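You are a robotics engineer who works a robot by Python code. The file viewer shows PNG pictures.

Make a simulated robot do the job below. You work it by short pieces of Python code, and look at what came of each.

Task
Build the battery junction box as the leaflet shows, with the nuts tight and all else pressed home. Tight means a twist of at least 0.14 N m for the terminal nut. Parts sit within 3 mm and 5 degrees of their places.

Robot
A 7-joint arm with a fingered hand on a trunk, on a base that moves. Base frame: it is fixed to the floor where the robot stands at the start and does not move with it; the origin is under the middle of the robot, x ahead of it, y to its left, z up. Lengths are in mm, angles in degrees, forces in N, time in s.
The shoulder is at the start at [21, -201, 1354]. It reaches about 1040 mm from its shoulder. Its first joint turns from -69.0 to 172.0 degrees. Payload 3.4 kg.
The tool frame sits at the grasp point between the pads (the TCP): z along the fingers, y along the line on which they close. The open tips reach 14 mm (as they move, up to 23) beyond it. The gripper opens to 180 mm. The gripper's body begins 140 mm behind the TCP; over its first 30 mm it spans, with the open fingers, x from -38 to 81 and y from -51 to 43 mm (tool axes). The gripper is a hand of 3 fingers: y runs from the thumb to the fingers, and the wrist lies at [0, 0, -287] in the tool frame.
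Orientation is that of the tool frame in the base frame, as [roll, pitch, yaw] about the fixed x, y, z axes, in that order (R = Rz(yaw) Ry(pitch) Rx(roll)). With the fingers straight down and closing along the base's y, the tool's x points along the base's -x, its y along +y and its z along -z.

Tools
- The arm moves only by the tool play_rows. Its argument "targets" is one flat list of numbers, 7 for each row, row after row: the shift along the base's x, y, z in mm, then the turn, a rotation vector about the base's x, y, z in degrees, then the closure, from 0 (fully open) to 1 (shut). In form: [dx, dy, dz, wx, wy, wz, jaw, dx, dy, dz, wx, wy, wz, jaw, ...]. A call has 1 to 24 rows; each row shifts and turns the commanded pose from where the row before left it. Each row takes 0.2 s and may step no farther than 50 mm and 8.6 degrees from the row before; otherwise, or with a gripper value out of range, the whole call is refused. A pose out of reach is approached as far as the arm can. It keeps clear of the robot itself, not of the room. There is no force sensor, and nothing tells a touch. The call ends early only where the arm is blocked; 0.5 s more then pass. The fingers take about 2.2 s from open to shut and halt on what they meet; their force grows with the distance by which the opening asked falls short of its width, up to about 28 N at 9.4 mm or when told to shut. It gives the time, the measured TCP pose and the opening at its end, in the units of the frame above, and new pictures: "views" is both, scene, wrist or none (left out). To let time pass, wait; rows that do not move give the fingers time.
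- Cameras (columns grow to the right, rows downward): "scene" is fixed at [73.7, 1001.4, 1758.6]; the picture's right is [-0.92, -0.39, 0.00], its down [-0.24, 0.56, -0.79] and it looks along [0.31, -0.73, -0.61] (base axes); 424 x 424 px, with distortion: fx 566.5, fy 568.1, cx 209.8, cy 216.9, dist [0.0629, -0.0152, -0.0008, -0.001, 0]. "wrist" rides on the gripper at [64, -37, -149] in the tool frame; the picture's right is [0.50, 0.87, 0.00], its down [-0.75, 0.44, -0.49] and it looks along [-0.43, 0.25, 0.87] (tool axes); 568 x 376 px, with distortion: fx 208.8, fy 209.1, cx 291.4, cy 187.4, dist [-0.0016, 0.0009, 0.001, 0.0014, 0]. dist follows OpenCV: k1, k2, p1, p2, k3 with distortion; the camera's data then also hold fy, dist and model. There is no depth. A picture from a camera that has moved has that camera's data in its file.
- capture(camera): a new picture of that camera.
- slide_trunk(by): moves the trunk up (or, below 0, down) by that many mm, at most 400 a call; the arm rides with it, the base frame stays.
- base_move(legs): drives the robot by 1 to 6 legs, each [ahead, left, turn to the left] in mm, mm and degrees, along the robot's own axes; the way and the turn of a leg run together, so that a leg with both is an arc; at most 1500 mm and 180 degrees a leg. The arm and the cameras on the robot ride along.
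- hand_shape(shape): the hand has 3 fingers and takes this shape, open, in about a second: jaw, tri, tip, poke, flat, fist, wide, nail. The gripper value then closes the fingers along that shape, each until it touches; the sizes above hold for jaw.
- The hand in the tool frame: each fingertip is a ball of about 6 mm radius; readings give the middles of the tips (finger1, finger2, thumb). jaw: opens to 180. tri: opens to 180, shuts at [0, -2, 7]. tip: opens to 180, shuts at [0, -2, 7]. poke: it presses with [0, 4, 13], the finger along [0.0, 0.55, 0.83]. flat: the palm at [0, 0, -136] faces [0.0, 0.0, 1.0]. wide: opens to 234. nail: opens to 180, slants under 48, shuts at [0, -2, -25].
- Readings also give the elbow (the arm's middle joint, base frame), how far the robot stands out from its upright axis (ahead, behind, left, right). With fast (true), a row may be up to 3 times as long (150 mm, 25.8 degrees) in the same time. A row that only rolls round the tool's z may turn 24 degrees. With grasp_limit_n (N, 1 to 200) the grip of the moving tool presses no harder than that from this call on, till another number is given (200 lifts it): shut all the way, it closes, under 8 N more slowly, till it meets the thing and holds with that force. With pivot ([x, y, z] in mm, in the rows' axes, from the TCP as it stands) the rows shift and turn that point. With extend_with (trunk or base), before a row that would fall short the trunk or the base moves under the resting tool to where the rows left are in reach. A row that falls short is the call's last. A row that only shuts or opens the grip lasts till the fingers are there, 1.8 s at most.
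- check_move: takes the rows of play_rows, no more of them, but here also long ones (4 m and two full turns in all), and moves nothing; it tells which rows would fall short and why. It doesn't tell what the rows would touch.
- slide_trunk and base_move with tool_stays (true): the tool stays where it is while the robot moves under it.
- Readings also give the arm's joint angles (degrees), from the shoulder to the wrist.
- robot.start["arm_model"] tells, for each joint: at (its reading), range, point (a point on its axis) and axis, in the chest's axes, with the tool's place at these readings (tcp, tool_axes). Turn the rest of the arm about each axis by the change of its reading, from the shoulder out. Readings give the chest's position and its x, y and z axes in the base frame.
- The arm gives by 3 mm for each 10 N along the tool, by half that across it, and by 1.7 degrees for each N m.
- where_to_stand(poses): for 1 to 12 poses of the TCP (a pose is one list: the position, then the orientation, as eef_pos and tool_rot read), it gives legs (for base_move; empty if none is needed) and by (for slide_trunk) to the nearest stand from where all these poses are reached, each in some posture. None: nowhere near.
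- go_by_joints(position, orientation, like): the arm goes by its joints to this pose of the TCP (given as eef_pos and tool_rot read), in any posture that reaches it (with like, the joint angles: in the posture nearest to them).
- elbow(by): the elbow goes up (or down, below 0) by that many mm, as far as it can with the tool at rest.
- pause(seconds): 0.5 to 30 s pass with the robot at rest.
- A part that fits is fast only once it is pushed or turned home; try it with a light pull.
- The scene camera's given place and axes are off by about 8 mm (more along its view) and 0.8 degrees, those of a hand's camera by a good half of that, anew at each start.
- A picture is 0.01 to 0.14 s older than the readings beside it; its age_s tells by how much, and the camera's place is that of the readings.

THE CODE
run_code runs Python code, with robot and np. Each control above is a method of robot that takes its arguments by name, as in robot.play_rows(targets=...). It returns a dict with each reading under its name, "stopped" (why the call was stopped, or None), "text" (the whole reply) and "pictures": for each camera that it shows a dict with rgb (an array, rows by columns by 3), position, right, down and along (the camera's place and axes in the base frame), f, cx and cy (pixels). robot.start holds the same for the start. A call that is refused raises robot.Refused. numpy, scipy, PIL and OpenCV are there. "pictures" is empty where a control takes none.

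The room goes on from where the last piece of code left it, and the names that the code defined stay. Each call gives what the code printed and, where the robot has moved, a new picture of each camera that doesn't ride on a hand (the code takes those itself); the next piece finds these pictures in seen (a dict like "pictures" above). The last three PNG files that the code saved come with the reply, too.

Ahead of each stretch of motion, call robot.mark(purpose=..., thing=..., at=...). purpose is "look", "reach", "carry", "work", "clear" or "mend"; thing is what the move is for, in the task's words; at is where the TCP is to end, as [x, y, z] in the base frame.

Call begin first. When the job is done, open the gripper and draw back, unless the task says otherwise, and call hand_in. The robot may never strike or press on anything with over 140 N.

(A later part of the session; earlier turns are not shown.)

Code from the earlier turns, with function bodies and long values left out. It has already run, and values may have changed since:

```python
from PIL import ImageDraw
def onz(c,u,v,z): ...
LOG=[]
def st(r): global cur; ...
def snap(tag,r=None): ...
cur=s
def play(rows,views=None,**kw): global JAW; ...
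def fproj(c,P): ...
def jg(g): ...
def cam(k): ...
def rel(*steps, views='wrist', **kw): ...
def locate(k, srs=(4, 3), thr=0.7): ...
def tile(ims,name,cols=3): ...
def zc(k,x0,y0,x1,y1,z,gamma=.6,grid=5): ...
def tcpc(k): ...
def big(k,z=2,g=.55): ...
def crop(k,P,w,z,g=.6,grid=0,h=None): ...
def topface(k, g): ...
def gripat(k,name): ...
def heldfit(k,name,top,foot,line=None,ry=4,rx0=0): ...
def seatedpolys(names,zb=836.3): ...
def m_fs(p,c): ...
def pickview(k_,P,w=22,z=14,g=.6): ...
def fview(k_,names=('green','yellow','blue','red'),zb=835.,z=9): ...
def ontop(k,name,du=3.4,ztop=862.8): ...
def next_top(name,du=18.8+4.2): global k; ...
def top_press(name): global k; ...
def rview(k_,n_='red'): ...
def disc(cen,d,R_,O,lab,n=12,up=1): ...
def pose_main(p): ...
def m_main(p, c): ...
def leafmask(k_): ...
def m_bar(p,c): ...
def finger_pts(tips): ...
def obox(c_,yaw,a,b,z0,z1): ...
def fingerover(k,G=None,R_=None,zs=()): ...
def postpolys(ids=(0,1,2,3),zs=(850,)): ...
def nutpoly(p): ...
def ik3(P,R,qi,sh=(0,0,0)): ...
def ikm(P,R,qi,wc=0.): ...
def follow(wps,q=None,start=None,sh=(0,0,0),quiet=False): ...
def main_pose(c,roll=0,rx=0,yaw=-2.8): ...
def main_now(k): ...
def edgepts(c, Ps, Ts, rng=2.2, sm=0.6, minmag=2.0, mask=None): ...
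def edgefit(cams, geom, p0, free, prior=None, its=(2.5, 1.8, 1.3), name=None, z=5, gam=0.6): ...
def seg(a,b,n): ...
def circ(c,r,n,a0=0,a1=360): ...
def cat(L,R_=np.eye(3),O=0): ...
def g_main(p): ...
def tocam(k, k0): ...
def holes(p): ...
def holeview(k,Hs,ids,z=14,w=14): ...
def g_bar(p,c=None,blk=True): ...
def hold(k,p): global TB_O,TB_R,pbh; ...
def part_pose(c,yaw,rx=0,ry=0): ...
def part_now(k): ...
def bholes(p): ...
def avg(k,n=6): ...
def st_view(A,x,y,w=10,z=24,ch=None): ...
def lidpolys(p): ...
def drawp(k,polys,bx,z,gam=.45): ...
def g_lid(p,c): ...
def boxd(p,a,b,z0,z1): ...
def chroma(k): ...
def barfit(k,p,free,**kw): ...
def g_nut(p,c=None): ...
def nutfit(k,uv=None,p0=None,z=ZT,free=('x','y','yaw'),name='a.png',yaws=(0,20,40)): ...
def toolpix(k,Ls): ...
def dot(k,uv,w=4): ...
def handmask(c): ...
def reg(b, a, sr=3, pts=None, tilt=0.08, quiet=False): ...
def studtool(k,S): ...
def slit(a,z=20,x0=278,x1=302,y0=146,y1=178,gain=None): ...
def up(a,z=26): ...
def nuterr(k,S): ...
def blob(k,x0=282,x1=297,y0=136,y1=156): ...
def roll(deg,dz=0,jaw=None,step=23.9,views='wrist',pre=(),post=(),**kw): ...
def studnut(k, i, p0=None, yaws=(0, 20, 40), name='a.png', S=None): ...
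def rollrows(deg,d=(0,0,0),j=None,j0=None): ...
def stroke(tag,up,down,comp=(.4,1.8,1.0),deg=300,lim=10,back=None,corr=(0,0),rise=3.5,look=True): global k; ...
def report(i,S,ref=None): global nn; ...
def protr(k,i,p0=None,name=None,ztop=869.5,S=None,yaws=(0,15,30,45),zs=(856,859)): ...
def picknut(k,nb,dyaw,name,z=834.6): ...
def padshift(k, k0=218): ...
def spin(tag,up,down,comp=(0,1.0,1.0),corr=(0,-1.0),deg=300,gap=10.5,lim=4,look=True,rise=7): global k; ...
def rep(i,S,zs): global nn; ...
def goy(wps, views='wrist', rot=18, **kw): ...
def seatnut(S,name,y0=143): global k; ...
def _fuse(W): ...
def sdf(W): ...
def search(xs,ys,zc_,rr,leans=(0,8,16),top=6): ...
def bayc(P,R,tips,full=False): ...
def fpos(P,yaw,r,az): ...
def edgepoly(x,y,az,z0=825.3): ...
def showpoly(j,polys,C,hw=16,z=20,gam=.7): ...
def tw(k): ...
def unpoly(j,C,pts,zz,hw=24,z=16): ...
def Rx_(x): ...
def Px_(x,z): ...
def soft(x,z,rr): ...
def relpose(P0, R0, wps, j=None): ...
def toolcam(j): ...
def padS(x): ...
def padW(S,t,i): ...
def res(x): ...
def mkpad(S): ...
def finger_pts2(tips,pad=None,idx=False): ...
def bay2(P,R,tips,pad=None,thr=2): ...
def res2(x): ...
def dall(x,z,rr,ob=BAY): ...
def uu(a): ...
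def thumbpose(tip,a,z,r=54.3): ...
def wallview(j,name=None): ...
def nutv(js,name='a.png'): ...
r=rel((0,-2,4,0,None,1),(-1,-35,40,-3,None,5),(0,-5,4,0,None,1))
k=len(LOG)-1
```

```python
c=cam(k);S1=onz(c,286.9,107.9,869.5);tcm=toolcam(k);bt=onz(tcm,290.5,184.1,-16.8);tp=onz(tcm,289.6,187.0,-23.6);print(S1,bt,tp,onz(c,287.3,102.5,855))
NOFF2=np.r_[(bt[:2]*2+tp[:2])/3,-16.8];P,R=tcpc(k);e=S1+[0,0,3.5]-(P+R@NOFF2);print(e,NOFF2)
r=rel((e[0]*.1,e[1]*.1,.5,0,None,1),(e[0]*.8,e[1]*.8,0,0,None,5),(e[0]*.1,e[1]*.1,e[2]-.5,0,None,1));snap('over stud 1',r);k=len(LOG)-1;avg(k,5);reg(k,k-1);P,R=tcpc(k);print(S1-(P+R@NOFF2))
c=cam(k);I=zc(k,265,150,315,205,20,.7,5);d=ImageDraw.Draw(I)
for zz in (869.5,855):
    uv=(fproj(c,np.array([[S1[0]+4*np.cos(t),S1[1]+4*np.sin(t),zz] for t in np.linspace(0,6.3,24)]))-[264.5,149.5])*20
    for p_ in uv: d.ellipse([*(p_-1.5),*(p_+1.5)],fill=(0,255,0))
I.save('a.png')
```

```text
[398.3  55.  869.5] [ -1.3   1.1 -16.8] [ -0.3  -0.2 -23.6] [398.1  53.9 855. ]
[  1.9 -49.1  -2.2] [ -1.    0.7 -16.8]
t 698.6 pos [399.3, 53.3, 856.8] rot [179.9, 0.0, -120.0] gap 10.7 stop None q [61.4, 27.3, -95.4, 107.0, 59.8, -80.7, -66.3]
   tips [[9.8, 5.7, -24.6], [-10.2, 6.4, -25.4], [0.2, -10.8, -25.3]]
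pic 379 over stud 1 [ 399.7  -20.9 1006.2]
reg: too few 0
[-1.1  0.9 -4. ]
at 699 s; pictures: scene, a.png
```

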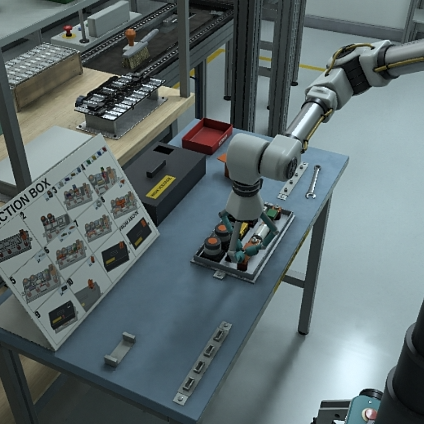

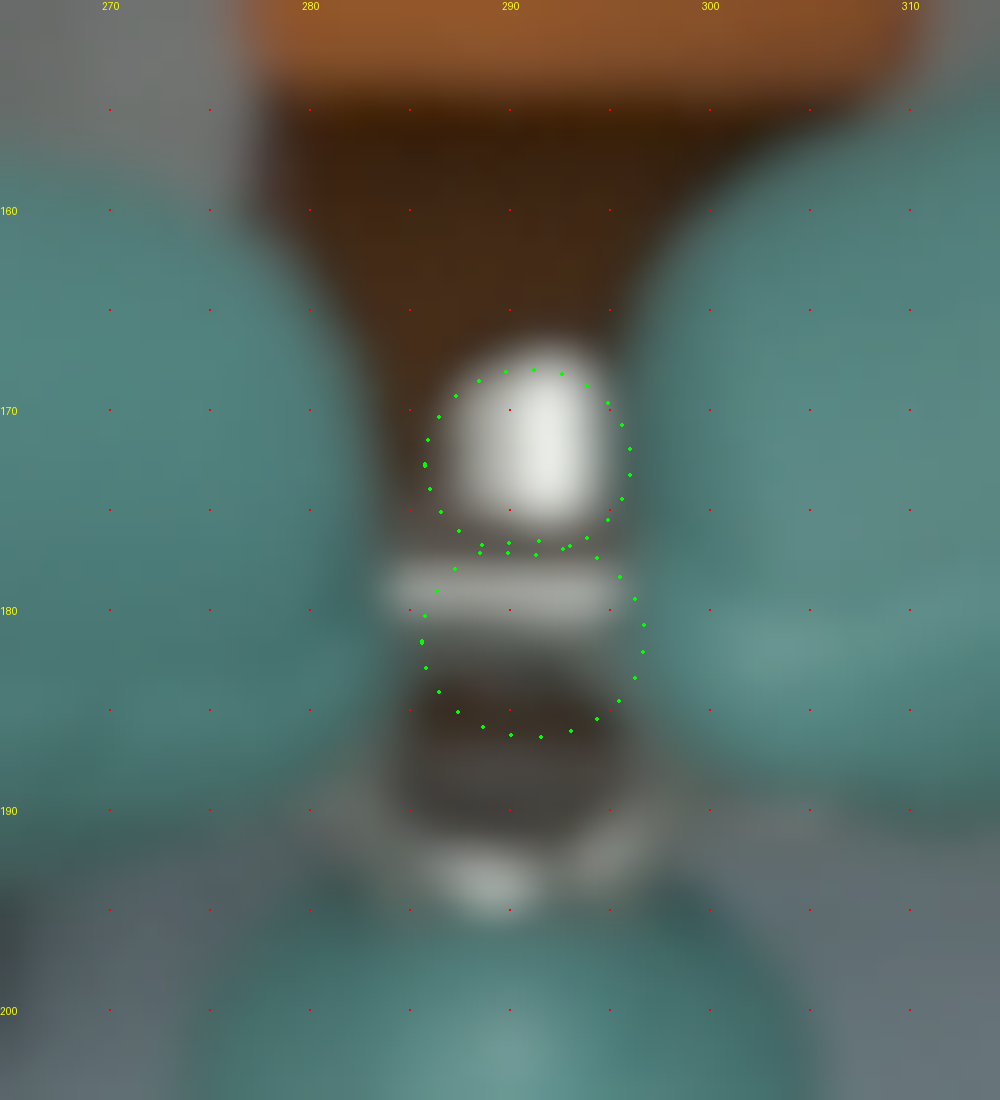

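```python
locate(k);P,R=tcpc(k);print(P,S1-(P+R@NOFF2))
c=cam(k);c0=cam(k-1)
print('bar end from 378',onz(c0,288,123.4,855),'-> now',fproj(c,onz(c0,288,123.4,855)))
print('stud top far edge 378',onz(c0,287,114.0,869.5),fproj(c,onz(c0,287,114.0,869.5)),'base near',onz(c0,287.3,96.7,855),fproj(c,onz(c0,287.3,96.7,855)))
a=LOG[k]['rgb'].astype(float);print(np.c_[np.arange(150,197),a[150:197,288:293].mean(1).round(0)])
a=LOG[k-1]['rgb'].astype(float);print(np.c_[np.arange(172,197),a[172:197,288:293].mean(1).round(0)])
```

```text
locate 379 [-0.35, -0.27, -0.05, -0.09, 0.1, -0.08] pc0:0.3 pc2:0.2 pc5:1.5 strip2:0.2 stud2:3.1
[399.6  52.9 856.7] [-1.2  0.9 -4. ]
bar end from 378 [397.7  67.5 855. ] -> now [[291.7 186.7]]
stud top far edge 378 [398.2  58.5 869.5] [[291.3 185.9]] base near [398.1  50.4 855. ] [[291.3 167.3]]
[[150. 115.  54.  20.]
 [151. 112.  53.  20.]
 [152. 105.  51.  21.]
 [153.  90.  44.  18.]
 [154.  66.  30.  11.]
 [155.  43.  19.   4.]
 [156.  32.  13.   2.]
 [157.  30.  14.   4.]
 [158.  31.  15.   5.]
 [159.  33.  17.   6.]
 [160.  35.  18.   7.]
 [161.  37.  19.   8.]
 [162.  38.  20.   8.]
 [163.  38.  20.   8.]
 [164.  39.  21.   9.]
 [165.  38.  21.  10.]
 [166.  40.  26.  17.]
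 [167.  61.  53.  45.]
 [168. 103.  99.  92.]
 [169. 145. 144. 137.]
 [170. 167. 169. 161.]
 [171. 172. 174. 166.]
 [172. 171. 173. 165.]
 [173. 170. 172. 164.]
 [174. 158. 158. 151.]
 [175. 123. 122. 115.]
 [176.  78.  76.  69.]
 [177.  64.  61.  55.]
 [178. 100. 100.  93.]
 [179. 127. 129. 122.]
 [180. 110. 114. 107.]
 [181.  75.  79.  73.]
 [182.  52.  55.  51.]
 [183.  41.  41.  36.]
 [184.  35.  31.  26.]
 [185.  31.  25.  19.]
 [186.  33.  26.  20.]
 [187.  38.  34.  29.]
 [188.  42.  39.  35.]
 [189.  40.  38.  35.]
 [190.  38.  36.  33.]
 [191.  45.  44.  40.]
 [192.  73.  73.  69.]
 [193. 102. 107. 102.]
 [194. 105. 116. 111.]
 [195.  79.  99.  94.]
 [196.  54.  84.  81.]]
[[172.  80.  95. 101.]
 [173.  81.  95. 100.]
 [174.  77.  89.  93.]
 [175.  64.  73.  75.]
 [176.  51.  57.  56.]
 [177.  57.  62.  59.]
 [178.  97. 101.  97.]
 [179. 122. 127. 122.]
 [180. 102. 108. 103.]
 [181.  70.  77.  75.]
 [182.  66.  76.  76.]
 [183.  73.  85.  88.]
 [184.  77.  90.  95.]
 [185.  77.  91.  97.]
 [186.  77.  91.  97.]
 [187.  77.  90.  96.]
 [188.  70.  82.  86.]
 [189.  54.  64.  66.]
 [190.  41.  48.  48.]
 [191.  47.  52.  50.]
 [192.  74.  80.  76.]
 [193. 104. 112. 107.]
 [194. 107. 119. 114.]
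 [195.  79.  98.  94.]
 [196.  51.  79.  76.]]
at 699 s; pictures: none, as the robot has not moved
```

```python
S1=np.array([398.15,54.45,869.5]);NOFF2=np.r_[.8*bt[:2]+.2*tp[:2],-16.8];e=S1-(P+R@NOFF2);print(e)
r=rel((e[0],e[1],-1.5,0,None,1),(0,0,-5.5,0,None,3));snap('on stud 1',r);k=len(LOG)-1;avg(k,4);reg(k,k-1);P,R=tcpc(k);print(S1-(P+R@NOFF2))
tile([zc(j,265,150,315,205,14,.6,5) for j in (k-1,k)],'a.png',2)
```

```text
[-1.3  0.2 -4. ]
t 699.8 pos [398.7, 53.2, 849.8] rot [179.9, -0.1, -120.0] gap 10.7 stop None q [60.8, 27.2, -95.7, 106.4, 59.1, -80.2, -66.4]
   tips [[9.8, 5.7, -24.6], [-10.2, 6.4, -25.4], [0.2, -10.8, -25.3]]
pic 380 on stud 1 [398.  -20.7 998.7]
reg 380<-379 n 5 med 0.08 TCP [398.0, 52.42, 849.2]
[0.3 0.7 3.5]
at 700 s; pictures: scene, a.png
```

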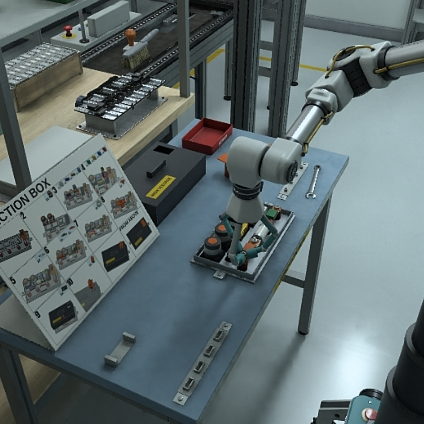

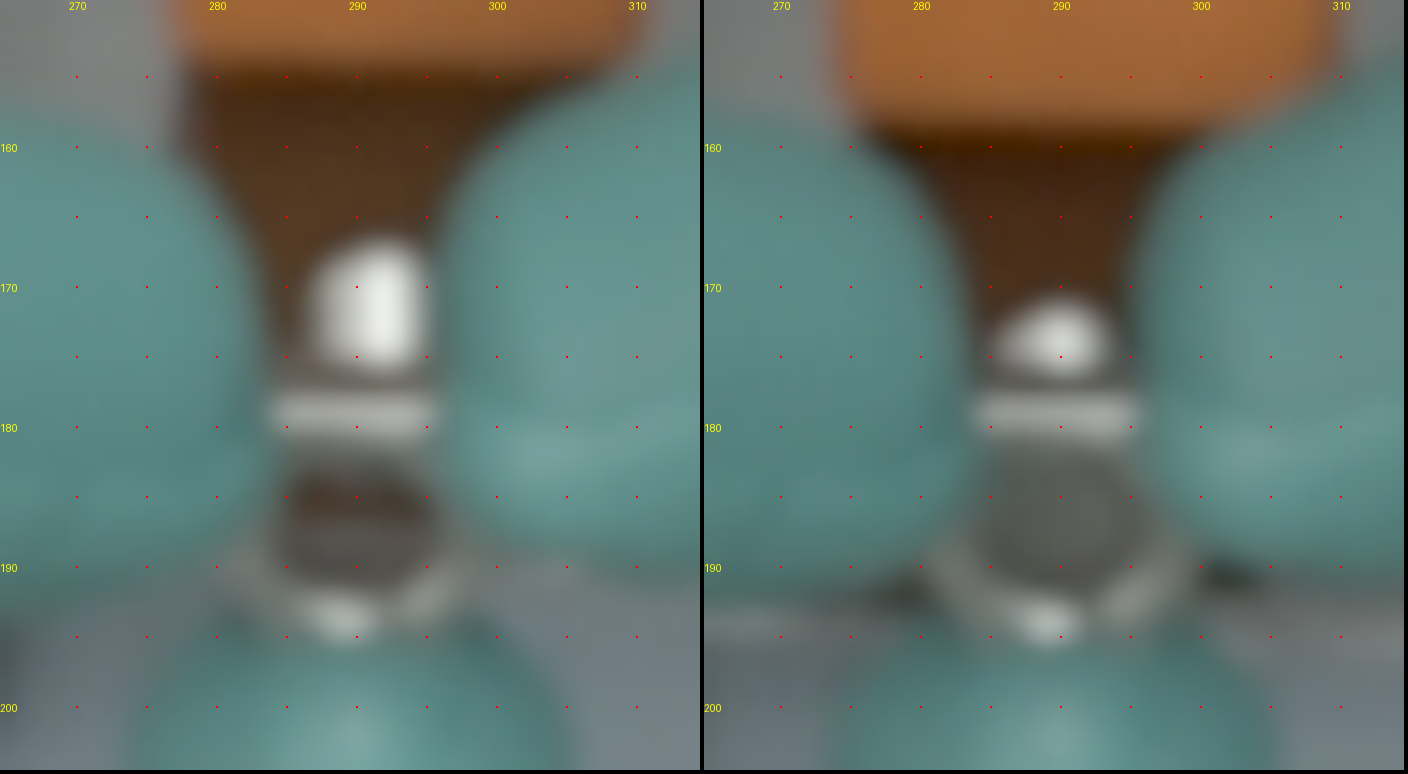

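```python
r=rel((.2,.5,-4.2,0,None,3));snap('thread start',r);k=len(LOG)-1;avg(k,4);reg(k,k-1);P,R=tcpc(k);print(S1-(P+R@NOFF2))
tile([zc(j,265,150,315,205,14,.6,5) for j in (k-1,k)],'a.png',2)
```

```text
t 700.6 pos [399.6, 52.6, 846.0] rot [179.9, -0.1, -120.0] gap 10.7 stop None q [60.6, 26.9, -95.8, 105.8, 58.9, -79.9, -66.6]
   tips [[9.8, 5.7, -24.6], [-10.2, 6.4, -25.4], [0.2, -10.8, -25.3]]
pic 381 thread start [399.8 -19.1 995.5]
reg 381<-380 n 4 med 0.04 TCP [398.67, 53.11, 845.92]
[-0.4 -0.   6.8]
at 701 s; pictures: scene, a.png
```

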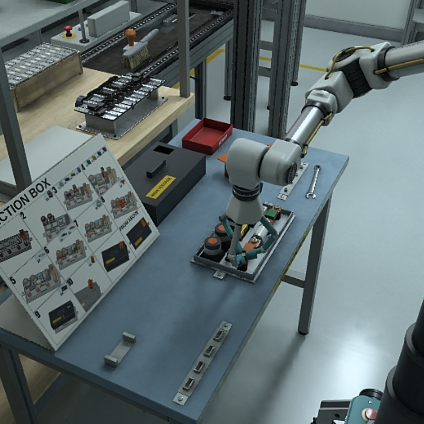

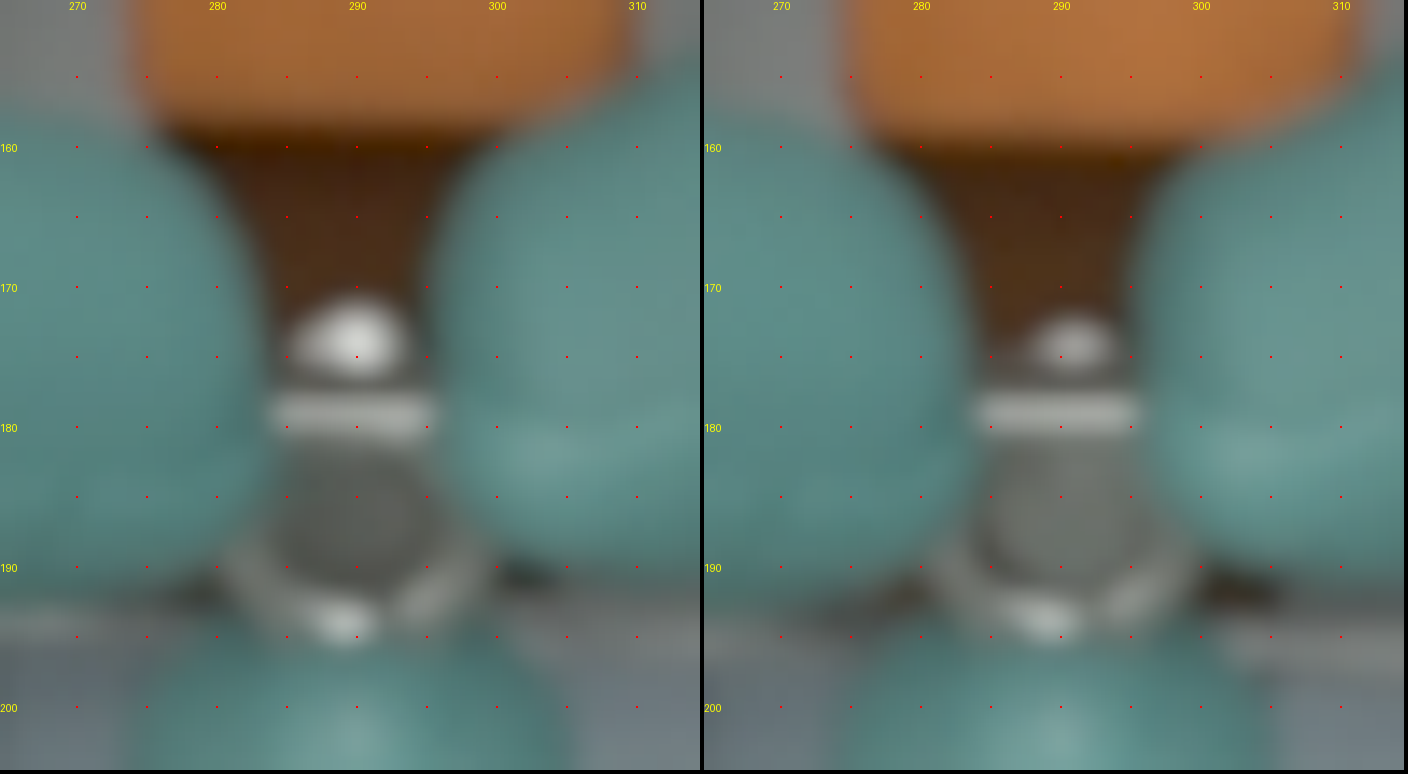

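```python
for j in range(284,303): print(j,LOG[j]['tag'],LOG[j]['eef'],LOG[j]['rot'][2],tcpc(j)[0].round(1),np.linalg.norm(LOG[j]['tips'][:,:2],axis=1).round(1))
r=rel((-.2,0,-1,0,None,1),(0,0,0,0,jg(24),1),grasp_limit_n=5);snap('released',r);k=len(LOG)-1;avg(k,3);reg(k,k-1)
zc(k,255,150,325,215,14,.6,5).save('a.png')
```

```text
284 nut D deeper [393.2 -16.8 879.5] -51.8 [394.  -17.  880.3] [6.7 5.5 6.1]
285 D1 turned [395.  -15.7 879.1] 8.0 [393.8 -16.5 879.9] [6.9 6.7 6.1]
286 D1 open [395.7 -12.8 883.3] 8.0 [395.8 -11.8 882.6] [16.2 16.3 17.3]
287 D2 on [394.5 -14.4 878.5] -51.8 [394.7 -14.3 878.4] [ 8.3 11.8 12.7]
288 D2 turned [393.3 -17.3 877.2] 7.7 [393.7 -17.4 877.2] [9.6 7.6 9.2]
289 D2 open [392.3 -17.3 883.6] 8.0 [393.5 -15.9 882.9] [16.3 16.9 17. ]
290 D3 on [393.1 -14.5 875.3] -51.9 [393.1 -14.7 876. ] [10.9 11.7 12.1]
291 D3 turned [394.4 -15.7 875.9] 8.1 [394.8 -16.4 875.7] [9.1 7.8 6.3]
292 D3 open [390.9 -16.4 884. ] 7.8 [393.5 -14.  883.8] [15.5 16.  15.5]
293 D4 on [394.9 -15.9 876.5] -51.7 [394.4 -16.6 876. ] [10.8 12.5 11.5]
294 D4 turned [394.4 -16.6 876.2] 8.2 [393.3 -16.8 876.2] [8.  7.2 9. ]
295 D4 open [391.8 -16.2 885.1] 8.1 [393.4 -15.4 885.3] [15.5 16.1 16.5]
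296 D5 on [394.9 -14.6 875. ] -51.8 [394.9 -15.  874.9] [10.7 11.5 11.3]
297 D5 turned [395.2 -16.5 874.4] 8.2 [394.3 -16.4 874.6] [7.7 8.7 7.6]
298 D5 open [393.9 -17.4 886.4] 8.0 [395.7 -15.4 885.4] [16.3 16.4 16.1]
299 D6 on [395.5 -15.1 872.8] -51.7 [395.5 -14.9 872.9] [ 9.9 13.6 11.9]
300 D6 turned [395.3 -16.1 874.6] 8.6 [393.3 -16.5 874.7] [8.6 8.8 9.4]
301 D6 open [394.3 -16.2 885.1] 8.3 [394.7 -14.7 884.8] [17.2 15.3 15.2]
302 near nut A [406.5 148.7 847.7] -170.3 [407.4 147.9 847.9] [17.2 16.1 15.2]
t 701.9 pos [397.1, 53.3, 843.9] rot [179.9, -0.1, -120.0] gap 23.6 stop None q [60.4, 26.9, -95.9, 105.8, 58.8, -79.8, -66.5]
   tips [[15.8, 8.6, -23.7], [-15.7, 8.5, -23.6], [-0.7, -18.2, -25.2]]
pic 382 released [398.3 -20.9 993.4]
reg 382<-381 n 4 med 0.07 TCP [397.69, 52.84, 844.3]
at 702 s; pictures: scene, a.png
```

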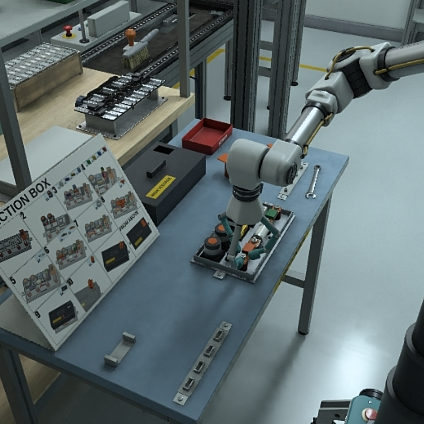

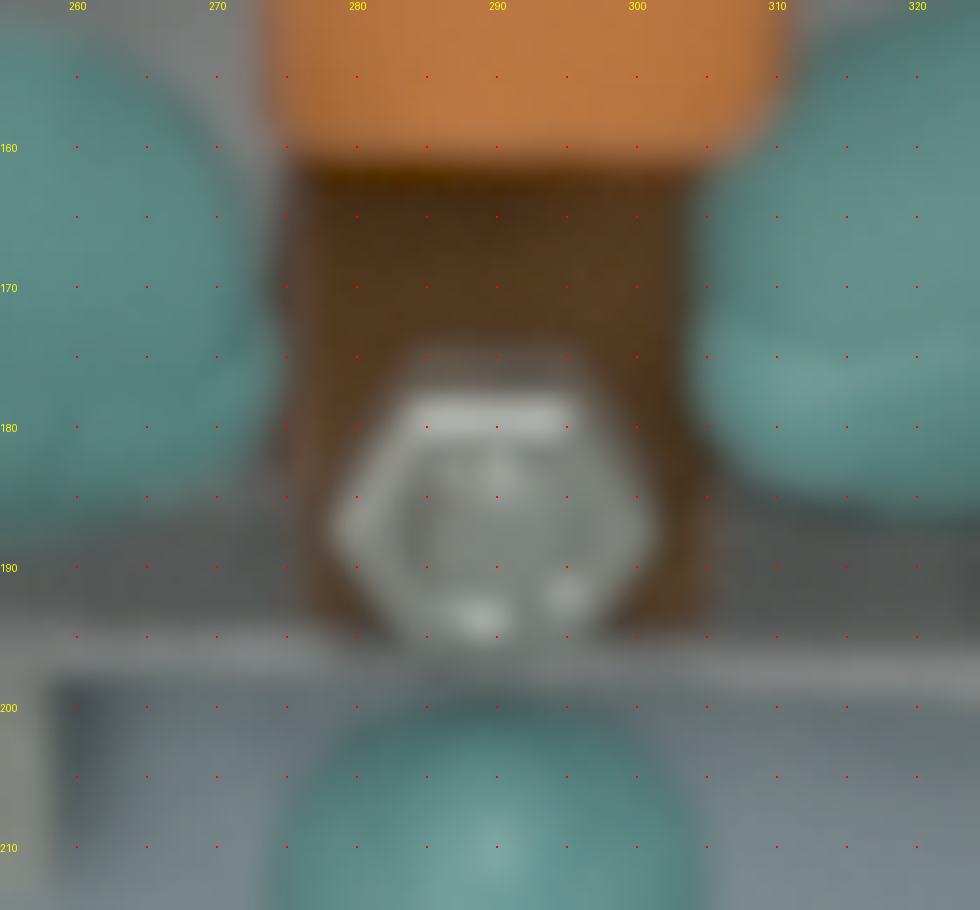

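```python
q1=protr(k,0,S=S1,zs=(860,862),name='a.png')
robot.mark(purpose='work',thing='terminal nut',at=[398,54,876])
r=goy([([398,54,872],0,None,14),([398,54,908],76,jg(70),12)],views=None,fast=True,grasp_limit_n=15)
r=robot.hand_shape(shape='jaw');st(r);JAW=0.
r=rel((0,0,0,0,jg(19),1),(0,0,-8,0,None,2),(0,0,-15,0,None,3));snap('A1 above',r);k=len(LOG)-1;avg(k,3);locate(k);print(tcpc(k)[0])
q1=protr(k,0,S=S1,zs=(860,862),name='b.png')
```

```text
382 x=398.02(0.10) y=53.86(0.27) z=860.38(0.53) yaw=-0.57(2.51) af=13.79(0.17) rt=2.85(0.20) med 0.10
t 704.1 pos [398.0, 54.1, 907.0] rot [-179.7, 0.0, -44.2] gap 70.5 stop None q [73.3, 28.2, -102.8, 112.6, 67.5, -77.2, -136.9]
   tips [[36.1, 20.7, 6.4], [-36.2, 20.9, 6.3], [-0.6, -42.1, 5.4]]
t 705.0 pos [398.3, 54.1, 907.1] rot [-179.7, 0.1, -44.3] gap 179.0 stop None q [73.3, 28.3, -102.8, 112.6, 67.6, -77.2, -136.8]
   tips [[83.5, 47.9, 6.8], [-82.4, 48.1, 6.9], [0.3, -97.7, 8.0]]
t 709.1 pos [398.9, 53.8, 884.6] rot [-179.8, 0.2, -44.3] gap 18.4 stop None q [71.5, 27.6, -103.8, 110.3, 65.8, -75.6, -137.6]
   tips [[14.1, 8.2, 6.5], [-14.3, 8.4, 7.9], [-0.5, -16.7, 7.0]]
pic 383 A1 above [ 470.9   34.8 1036.4]
locate 383 [-0.25, -1.87, 1.84, -0.01, -0.14, 0.02] tabL:0.4 pk1:1.4 pc0:0.4 pc1:0.2 pc4:1.3 pc5:0.7 pc8:2.1 orB2:0.2
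[400.3  54.2 884.4]
383 x=398.69(0.39) y=54.42(0.14) z=859.22(0.96) yaw=60.59(3.36) af=13.65(0.24) rt=2.95(0.26) med 0.09
at 709 s; pictures: scene, a.png, b.png
```

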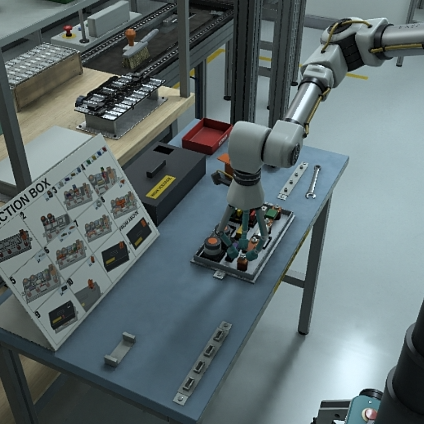

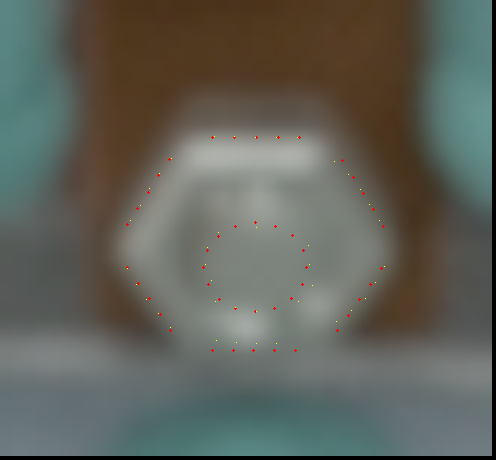

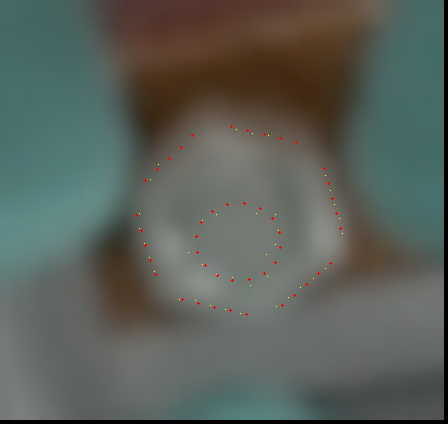

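```python
r=rel((-1.7,-.8,-3,0,jg(10.5),2),(0,0,-6.5,0,None,2),grasp_limit_n=4);snap('A1 on',r)
r=play(rollrows(-300,(0,1.0,.6),jg(8.5),jg(10.5)),'wrist');snap('A1 turned',r)
r=play([[0,0,4.2,0,0,0,jg(14)],[0,0,4.2,0,0,0,jg(19)]],'wrist');snap('A1 open',r);k=len(LOG)-1;avg(k,3);locate(k);print(tcpc(k)[0])
q1=protr(k,0,S=S1,zs=(857,860),name='b.png')
```

```text
t 710.4 pos [397.6, 52.7, 880.7] rot [-179.6, 0.0, -44.3] gap 10.8 stop None q [71.0, 27.7, -104.0, 110.1, 65.1, -75.1, -137.6]
   tips [[9.4, 5.8, 7.1], [-6.1, 4.3, 5.2], [0.3, -10.6, 6.2]]
pic 384 A1 on [ 469.6   35.6 1029.8]
t 713.7 pos [397.7, 54.2, 877.8] rot [-179.9, -0.1, 15.9] gap 8.8 stop None q [29.3, 14.8, -54.2, 105.8, 33.8, -109.2, 135.4]
   tips [[9.4, 5.8, 7.1], [-10.0, 5.7, 6.7], [-0.2, -10.4, 8.2]]
pic 385 A1 turned [ 448.9  105.9 1026.3]
t 714.7 pos [397.3, 54.7, 884.5] rot [-179.9, -0.1, 16.0] gap 19.9 stop None q [29.6, 14.7, -53.9, 106.7, 34.1, -110.4, 135.5]
   tips [[13.2, 8.0, 7.3], [-13.8, 6.8, 7.0], [0.0, -16.4, 6.9]]
pic 386 A1 open [ 449.1  105.8 1032.9]
locate 386 [-0.01, -0.75, -0.18, 0.08, -0.06, -0.05] tabL:0.7 pc0:0.5 pc1:0.2 stud1:2.8 stud2:2.8
[398.6  53.9 882.9]
386 x=398.88(0.14) y=54.50(0.16) z=860.90(0.54) yaw=26.92(3.19) af=13.16(0.20) rt=2.66(0.14) med 0.10
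at 715 s; pictures: scene, b.png
```

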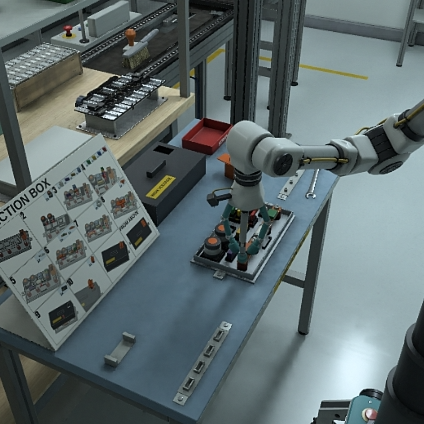

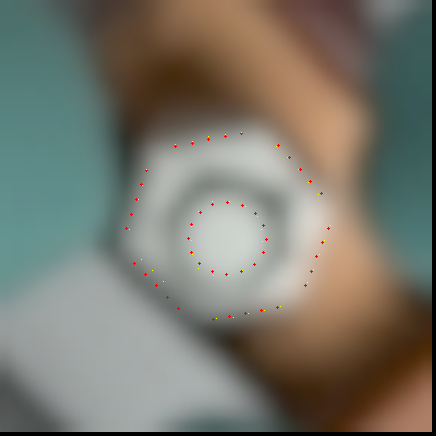

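```python
spin('A2',0,9,comp=(0,1.0,.4),corr=(-.5,-1.0),deg=280,rise=8.6);locate(k);print(tcpc(k)[0]);q1=protr(k,0,S=S1,zs=(857,860),name='b.png');print(cur['elbow'])
```

```text
t 718.0 pos [397.9, 53.5, 877.8] rot [-180.0, 0.0, -64.4] gap 9.9 stop None q [70.6, 27.4, -103.5, 109.8, 65.1, -75.8, -117.6]
   tips [[9.8, 5.7, 6.9], [-11.2, 6.0, 8.2], [0.0, -12.2, 8.4]]
pic 387 A2 on [ 458.2   11.2 1026. ]
t 720.9 pos [397.9, 53.2, 878.7] rot [-179.9, -0.3, 15.5] gap 9.8 stop None q [31.3, 16.6, -56.8, 106.4, 36.3, -107.6, 138.0]
   tips [[7.6, 3.2, 6.0], [-6.9, 4.8, 6.4], [-0.8, -7.2, 5.2]]
pic 388 A2 turned [ 449.1  106.1 1028.5]
t 721.8 pos [397.0, 54.7, 884.6] rot [-179.9, -0.1, 15.8] gap 18.5 stop None q [31.5, 16.5, -56.5, 107.0, 36.6, -108.6, 137.9]
   tips [[13.5, 7.9, 6.8], [-12.7, 8.0, 7.9], [-0.2, -15.8, 8.3]]
pic 389 A2 open [ 448.4  105.9 1033. ]
locate 389 [0.1, -1.76, -0.17, 0.04, -0.02, -0.03] tabL:0.5 pc0:0.4 pc1:0.1 stud1:0.4 stud2:2.4
[398.4  54.6 882.5]
389 x=398.94(0.17) y=54.70(0.19) z=859.33(0.65) yaw=37.68(3.26) af=13.11(0.17) rt=2.92(0.19) med 0.10
[166.5, -215.6, 1084.8]
at 722 s; pictures: scene, b.png
```

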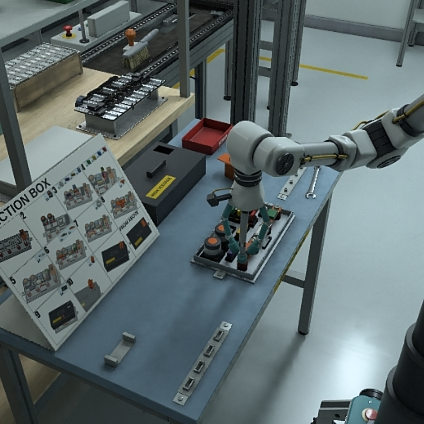

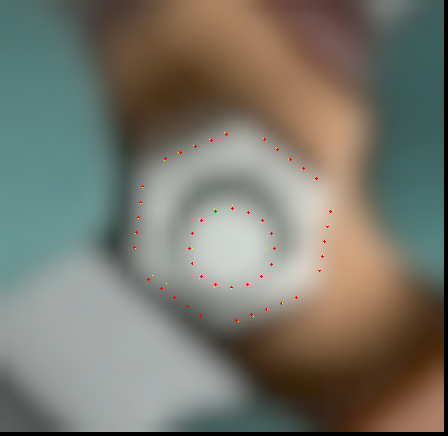

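```python
def spin2(tag,back,fwd,down,comp,corr,rise,gap=10.5):
    global k
    j0=JAW;rows=[];n=int(np.ceil(back/23.9))
    for i in range(n): rows.append([corr[0]/n,corr[1]/n,0,0,0,back/n,j0+(jg(gap)-j0)*np.clip((i-n+6)/4,0,1)])
    rows+=[[0,0,-down/2,0,0,0,jg(gap)]]*2
    r=play(rows,'wrist',grasp_limit_n=4);snap(tag+' on',r)
    r=play(rollrows(-fwd,comp,jg(gap-2),jg(gap)),'wrist');snap(tag+' turned',r)
    r=play([[0,0,rise/2,0,0,0,jg(14)],[0,0,rise/2,0,0,0,jg(19)]],'wrist');snap(tag+' open',r);k=len(LOG)-1;avg(k,2);locate(k);print(tcpc(k)[0])
    return protr(k,0,S=S1,zs=(855,858),name='b.png')
q1=spin2('A3',318,270,10,(0,1,.3),(.3,-.8),9.7)
q1=spin2('A4',270,270,11,(0,1,.3),(0,-1),10.7)
```

```text
t 725.6 pos [398.7, 53.6, 876.8] rot [-180.0, -0.1, -26.4] gap 11.1 stop None q [74.1, 26.7, -108.1, 109.8, 66.5, -72.3, -154.0]
   tips [[9.8, 4.8, 7.4], [-11.0, 6.5, 8.0], [0.3, -11.8, 7.0]]
pic 390 A3 on [ 471.2   58.7 1026.6]
t 728.6 pos [397.8, 54.2, 876.6] rot [180.0, -0.5, 63.9] gap 10.1 stop None q [38.7, 21.8, -66.0, 107.4, 44.5, -101.5, 96.7]
   tips [[6.5, 1.8, 5.4], [-6.8, 6.2, 5.6], [0.1, -6.9, 5.8]]
pic 391 A3 turned [ 393.3  127.  1028.2]
t 729.7 pos [396.3, 55.0, 883.5] rot [-180.0, -0.4, 63.6] gap 18.8 stop None q [38.8, 21.8, -65.7, 108.3, 44.9, -102.5, 97.3]
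   tips [[13.7, 7.7, 7.8], [-14.6, 7.5, 6.8], [0.2, -16.3, 7.9]]
pic 392 A3 open [ 390.6  127.2 1033.8]
locate 392 [0.74, 0.03, 0.4, 0.5, 0.04, -0.0] tabL:0.4 pk3:0.5 label2:0.1 pc2:0.1 pc3:0.4 pc8:0.8 pc9:0.3 stud1:1.7
[396.5  55.7 882.9]
392 x=397.49(0.09) y=54.45(0.16) z=858.73(0.54) yaw=41.12(3.57) af=13.03(0.18) rt=3.04(0.12) med 0.08
t 732.8 pos [398.5, 54.7, 875.2] rot [-179.9, -0.1, -26.2] gap 11.0 stop None q [73.3, 26.8, -107.2, 109.7, 66.3, -73.0, -154.5]
   tips [[9.8, 4.5, 7.6], [-9.8, 6.4, 7.0], [-0.6, -11.9, 7.3]]
pic 393 A4 on [ 472.1   58.1 1024.7]
t 735.7 pos [398.0, 54.7, 877.0] rot [-179.8, -0.5, 64.1] gap 10.5 stop None q [37.8, 21.3, -65.0, 107.1, 43.7, -102.0, 95.5]
   tips [[6.3, 2.9, 6.5], [-8.1, 4.1, 5.8], [-0.5, -7.6, 4.5]]
pic 394 A4 turned [ 392.2  126.3 1025.5]
t 736.5 pos [397.1, 55.3, 883.8] rot [-179.9, -0.4, 63.9] gap 19.4 stop None q [38.0, 21.2, -64.6, 108.1, 44.1, -103.2, 96.2]
   tips [[14.1, 7.6, 7.2], [-12.9, 7.6, 6.7], [-0.1, -15.9, 6.8]]
pic 395 A4 open [ 392.2  127.9 1033.2]
locate 395 [-0.19, 0.06, 0.03, 0.26, -0.02, -0.06] tabL:0.4 pk3:0.5 label2:0.1 pc2:0.3 pc3:0.4 pc8:0.6 pc9:0.4 stud1:2.2
[397.1  56.  882.8]
395 x=397.66(0.12) y=54.50(0.19) z=857.12(0.64) yaw=26.50(3.89) af=12.91(0.21) rt=3.15(0.15) med 0.12
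at 737 s; pictures: scene, b.png
```

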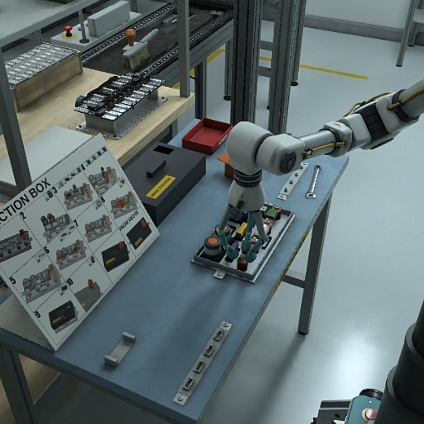

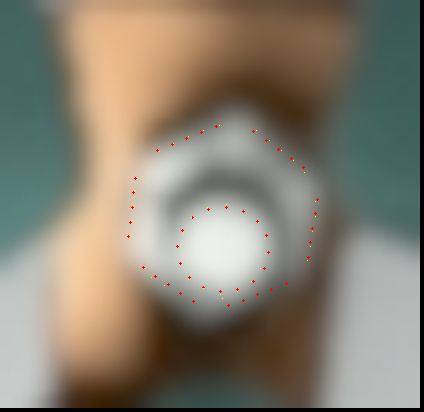

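```python
q1=spin2('A5',270,270,12,(0,1,.3),(0,-1.3),11.7)
q1=spin2('A6',270,270,13,(0,1,.3),(0,-1),12.7)
```

```text
t 739.7 pos [398.1, 54.4, 875.3] rot [-180.0, -0.1, -26.3] gap 11.3 stop None q [72.4, 26.9, -106.3, 109.5, 65.8, -73.5, -154.9]
   tips [[8.4, 5.2, 6.4], [-10.6, 5.9, 7.3], [0.0, -11.4, 7.3]]
pic 396 A5 on [ 471.3   58.6 1024.3]
t 742.8 pos [398.4, 54.7, 873.5] rot [-180.0, -0.4, 63.8] gap 11.5 stop None q [36.7, 20.5, -63.8, 106.8, 42.6, -103.0, 94.8]
   tips [[7.3, 2.9, 6.7], [-7.0, 6.0, 6.1], [-0.5, -7.2, 5.7]]
pic 397 A5 turned [ 391.5  127.9 1026. ]
t 743.7 pos [397.2, 54.6, 882.6] rot [-179.6, -0.1, 63.6] gap 17.1 stop None q [37.0, 20.4, -63.2, 107.7, 43.3, -104.4, 95.5]
   tips [[14.0, 7.8, 7.6], [-14.3, 7.5, 8.5], [0.2, -16.1, 7.6]]
pic 398 A5 open [ 392.8  128.  1034. ]
locate 398 [0.08, 0.19, 0.52, 0.4, -0.01, -0.07] tabL:0.4 pk3:0.5 label2:0.1 pc2:0.3 pc3:0.5 pc8:0.9 pc9:0.4 stud1:2.2
[396.6  55.7 883.2]
398 x=397.52(0.10) y=54.39(0.18) z=856.67(0.59) yaw=24.40(3.65) af=12.90(0.20) rt=3.15(0.14) med 0.11
t 747.1 pos [398.0, 53.6, 874.5] rot [-179.7, -0.3, -26.2] gap 11.5 stop None q [71.8, 27.1, -105.7, 109.7, 65.1, -74.0, -155.0]
   tips [[9.3, 4.6, 6.0], [-11.1, 5.8, 8.3], [0.3, -11.5, 6.9]]
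pic 399 A6 on [ 470.2   59.1 1023.2]
t 750.2 pos [398.2, 53.9, 874.5] rot [179.9, -0.2, 64.2] gap 11.0 stop None q [35.6, 19.8, -62.6, 106.4, 41.2, -103.7, 93.7]
   tips [[6.7, 3.6, 6.8], [-8.0, 4.5, 6.4], [-0.4, -8.5, 6.2]]
pic 400 A6 turned [ 392.3  127.3 1024.4]
t 751.0 pos [397.2, 53.2, 881.0] rot [179.9, -0.2, 63.7] gap 19.9 stop None q [35.8, 19.9, -62.1, 107.5, 41.6, -104.9, 94.3]
   tips [[12.6, 8.5, 7.4], [-13.8, 8.3, 6.6], [0.0, -15.7, 7.2]]
pic 401 A6 open [ 391.8  126.9 1031.2]
locate 401 [0.4, -0.2, -0.06, 0.32, 0.1, -0.07] tabL:0.4 pk3:0.5 label2:0.1 pc2:0.1 pc3:0.5 pc8:0.8 pc9:0.5 stud1:2.6
[397.6  54.7 881.1]
401 x=397.67(0.11) y=54.45(0.18) z=855.43(0.55) yaw=20.07(3.60) af=12.71(0.20) rt=3.16(0.13) med 0.17
at 751 s; pictures: scene, b.png
```

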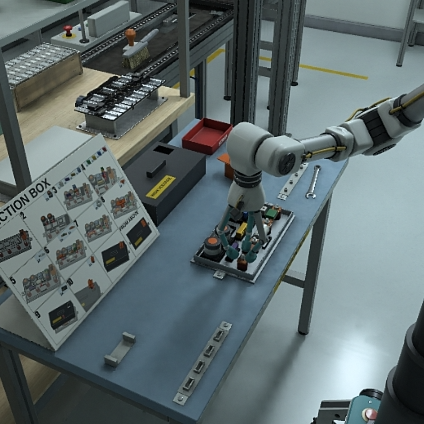

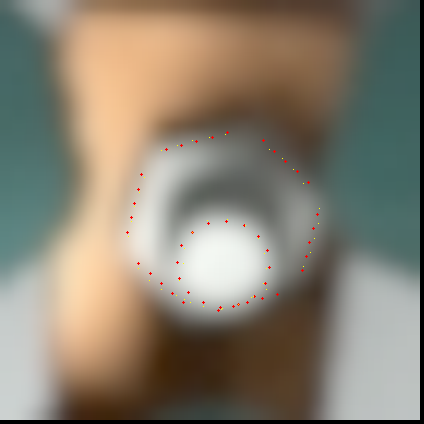

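```python
robot.mark(purpose='work',thing='terminal nut',at=[398,54,869])
q1=spin2('A7',270,270,12.5,(0,1,.3),(0,-1),12.2)
print(q1)
```

```text
t 754.4 pos [398.0, 53.5, 873.2] rot [-179.9, -0.4, -26.2] gap 10.9 stop None q [71.1, 27.1, -105.1, 109.3, 64.8, -74.4, -155.3]
   tips [[7.7, 4.2, 6.1], [-10.5, 5.7, 8.2], [0.2, -11.9, 6.5]]
pic 402 A7 on [ 471.5   59.3 1022.8]
t 757.5 pos [400.5, 57.3, 871.9] rot [179.9, -0.9, 64.2] gap 9.4 stop None q [34.4, 19.2, -61.0, 106.4, 40.0, -103.9, 92.4]
   tips [[5.7, 0.0, 4.8], [-0.7, 9.4, 4.9], [0.2, -9.1, 5.6]]
pic 403 A7 turned [ 393.4  128.1 1023.9]
t 758.5 pos [397.9, 54.0, 881.7] rot [-179.8, -0.5, 63.9] gap 17.6 stop None q [34.6, 19.2, -60.5, 107.6, 40.5, -105.7, 93.2]
   tips [[11.3, 4.5, 5.7], [-9.1, 10.1, 5.6], [-0.1, -14.4, 7.1]]
pic 404 A7 open [ 392.9  126.7 1032.7]
locate 404 [0.15, -1.38, 0.81, 0.2, -0.06, 0.04] tabL:0.1 pk3:0.3 label2:0.0 pc2:0.6 pc3:0.5 pc8:0.4 pc9:0.6 cornerLN:2.9
[397.9  55.9 880.9]
404 x=398.26(0.17) y=54.99(0.17) z=854.96(0.56) yaw=10.12(5.46) af=13.14(0.34) rt=3.07(0.13) med 0.06
{'x': np.float64(398.2605654287208), 'y': np.float64(54.99057373841487), 'z': np.float64(854.9645830895503), 'yaw': np.float64(10.12116640442217), 'af': np.float64(13.14440708886046), 'h': 6.8, 'd': 8.3, 'rt': np.float64(3.0722558207459927)}
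at 759 s; pictures: scene, b.png
```

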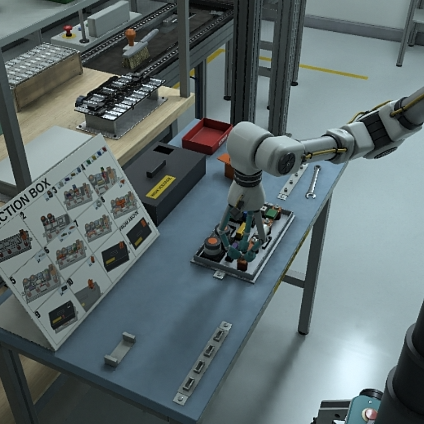

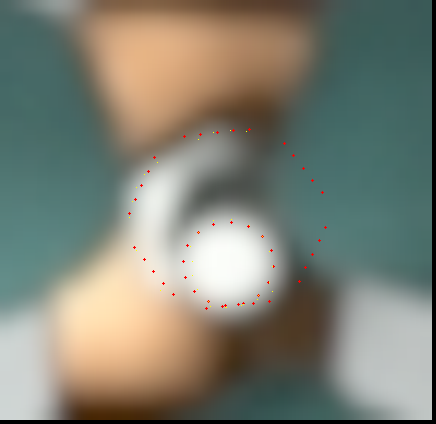

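```python
tile([crop(j,[398.2,54.6,862],24,9,.8) for j in (395,398,401,404,402,403)],'a.png',3)
big(404,2).save('b.png')
```

```text
at 759 s; pictures: a.png, b.png
```

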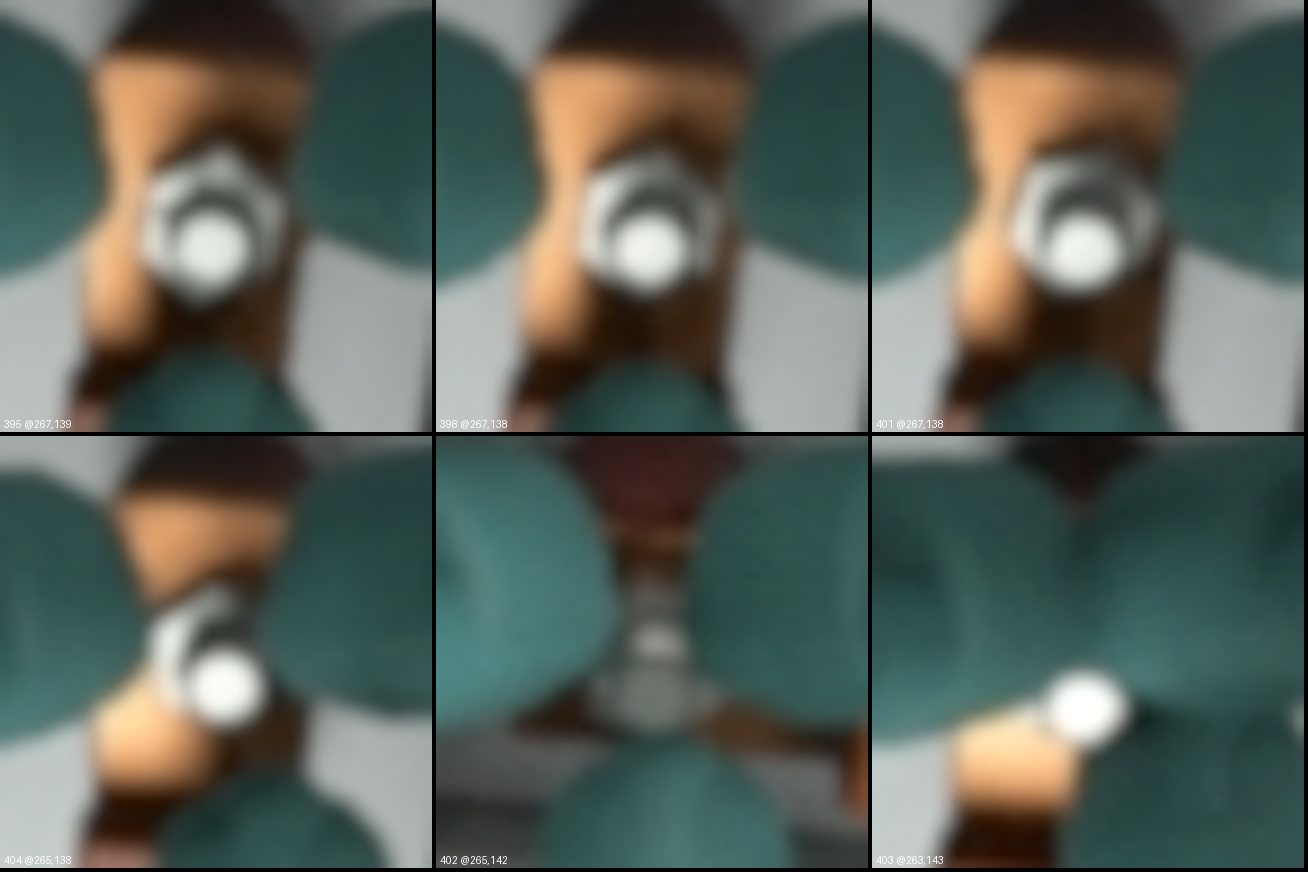

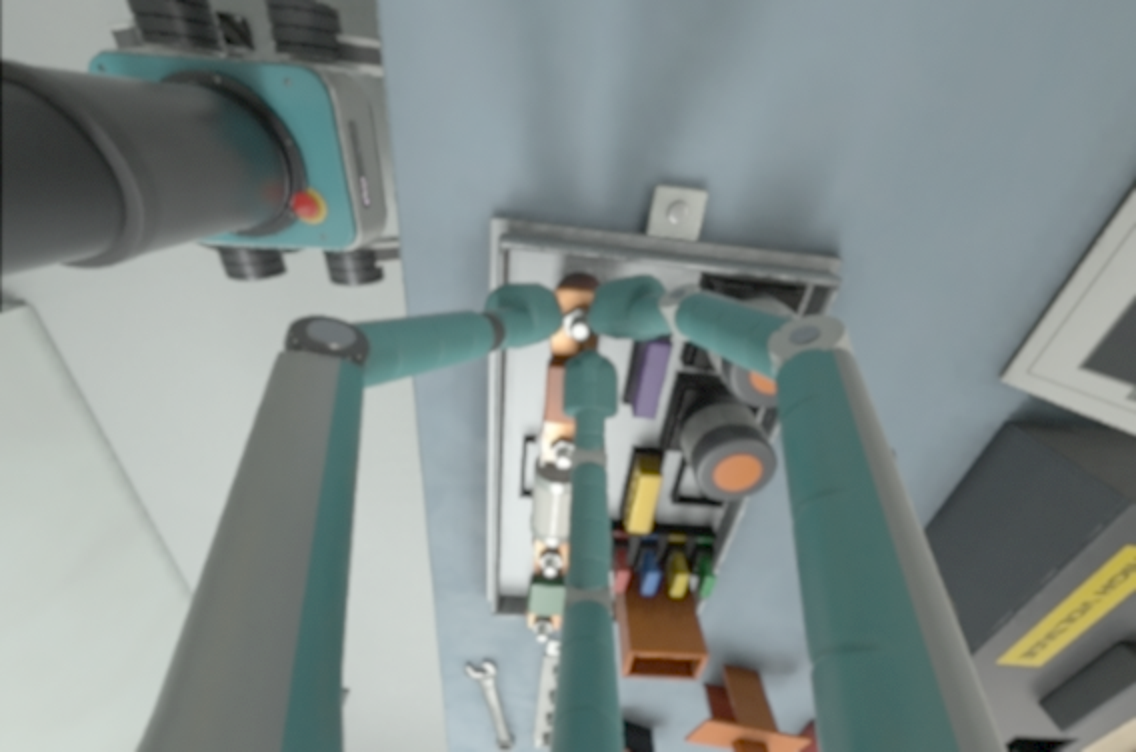

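```python
r=robot.pause(seconds=0.5);st(r);snap('A7 settled');k=len(LOG)-1;avg(k,4);locate(k);print(tcpc(k)[0])
q1=protr(k,0,S=S1,zs=(855,858),name='b.png')
tile([crop(j,[398.2,54.6,862],24,12,.8) for j in (401,k)],'a.png',3)
```

```text
t 759.0 pos [397.9, 54.1, 881.9] rot [-180.0, -0.4, 63.8] gap 20.3 stop None q [34.6, 19.2, -60.5, 107.6, 40.5, -105.7, 93.2]
   tips [[13.4, 6.7, 7.2], [-13.3, 8.6, 7.1], [0.1, -16.2, 6.7]]
pic 405 A7 settled [ 392.9  126.9 1032.8]
locate 405 [-0.27, -0.32, 0.4, 0.41, -0.01, 0.01] tabL:0.2 pk3:0.4 label2:0.0 pc2:0.3 pc3:0.5 pc8:0.6 pc9:0.5 stud1:3.0 cornerLN:3.3
[397.9  55.4 881.8]
405 x=397.86(0.10) y=54.39(0.17) z=855.35(0.53) yaw=39.58(3.12) af=12.75(0.18) rt=3.10(0.14) med 0.13
at 759 s; pictures: scene, b.png, a.png
```

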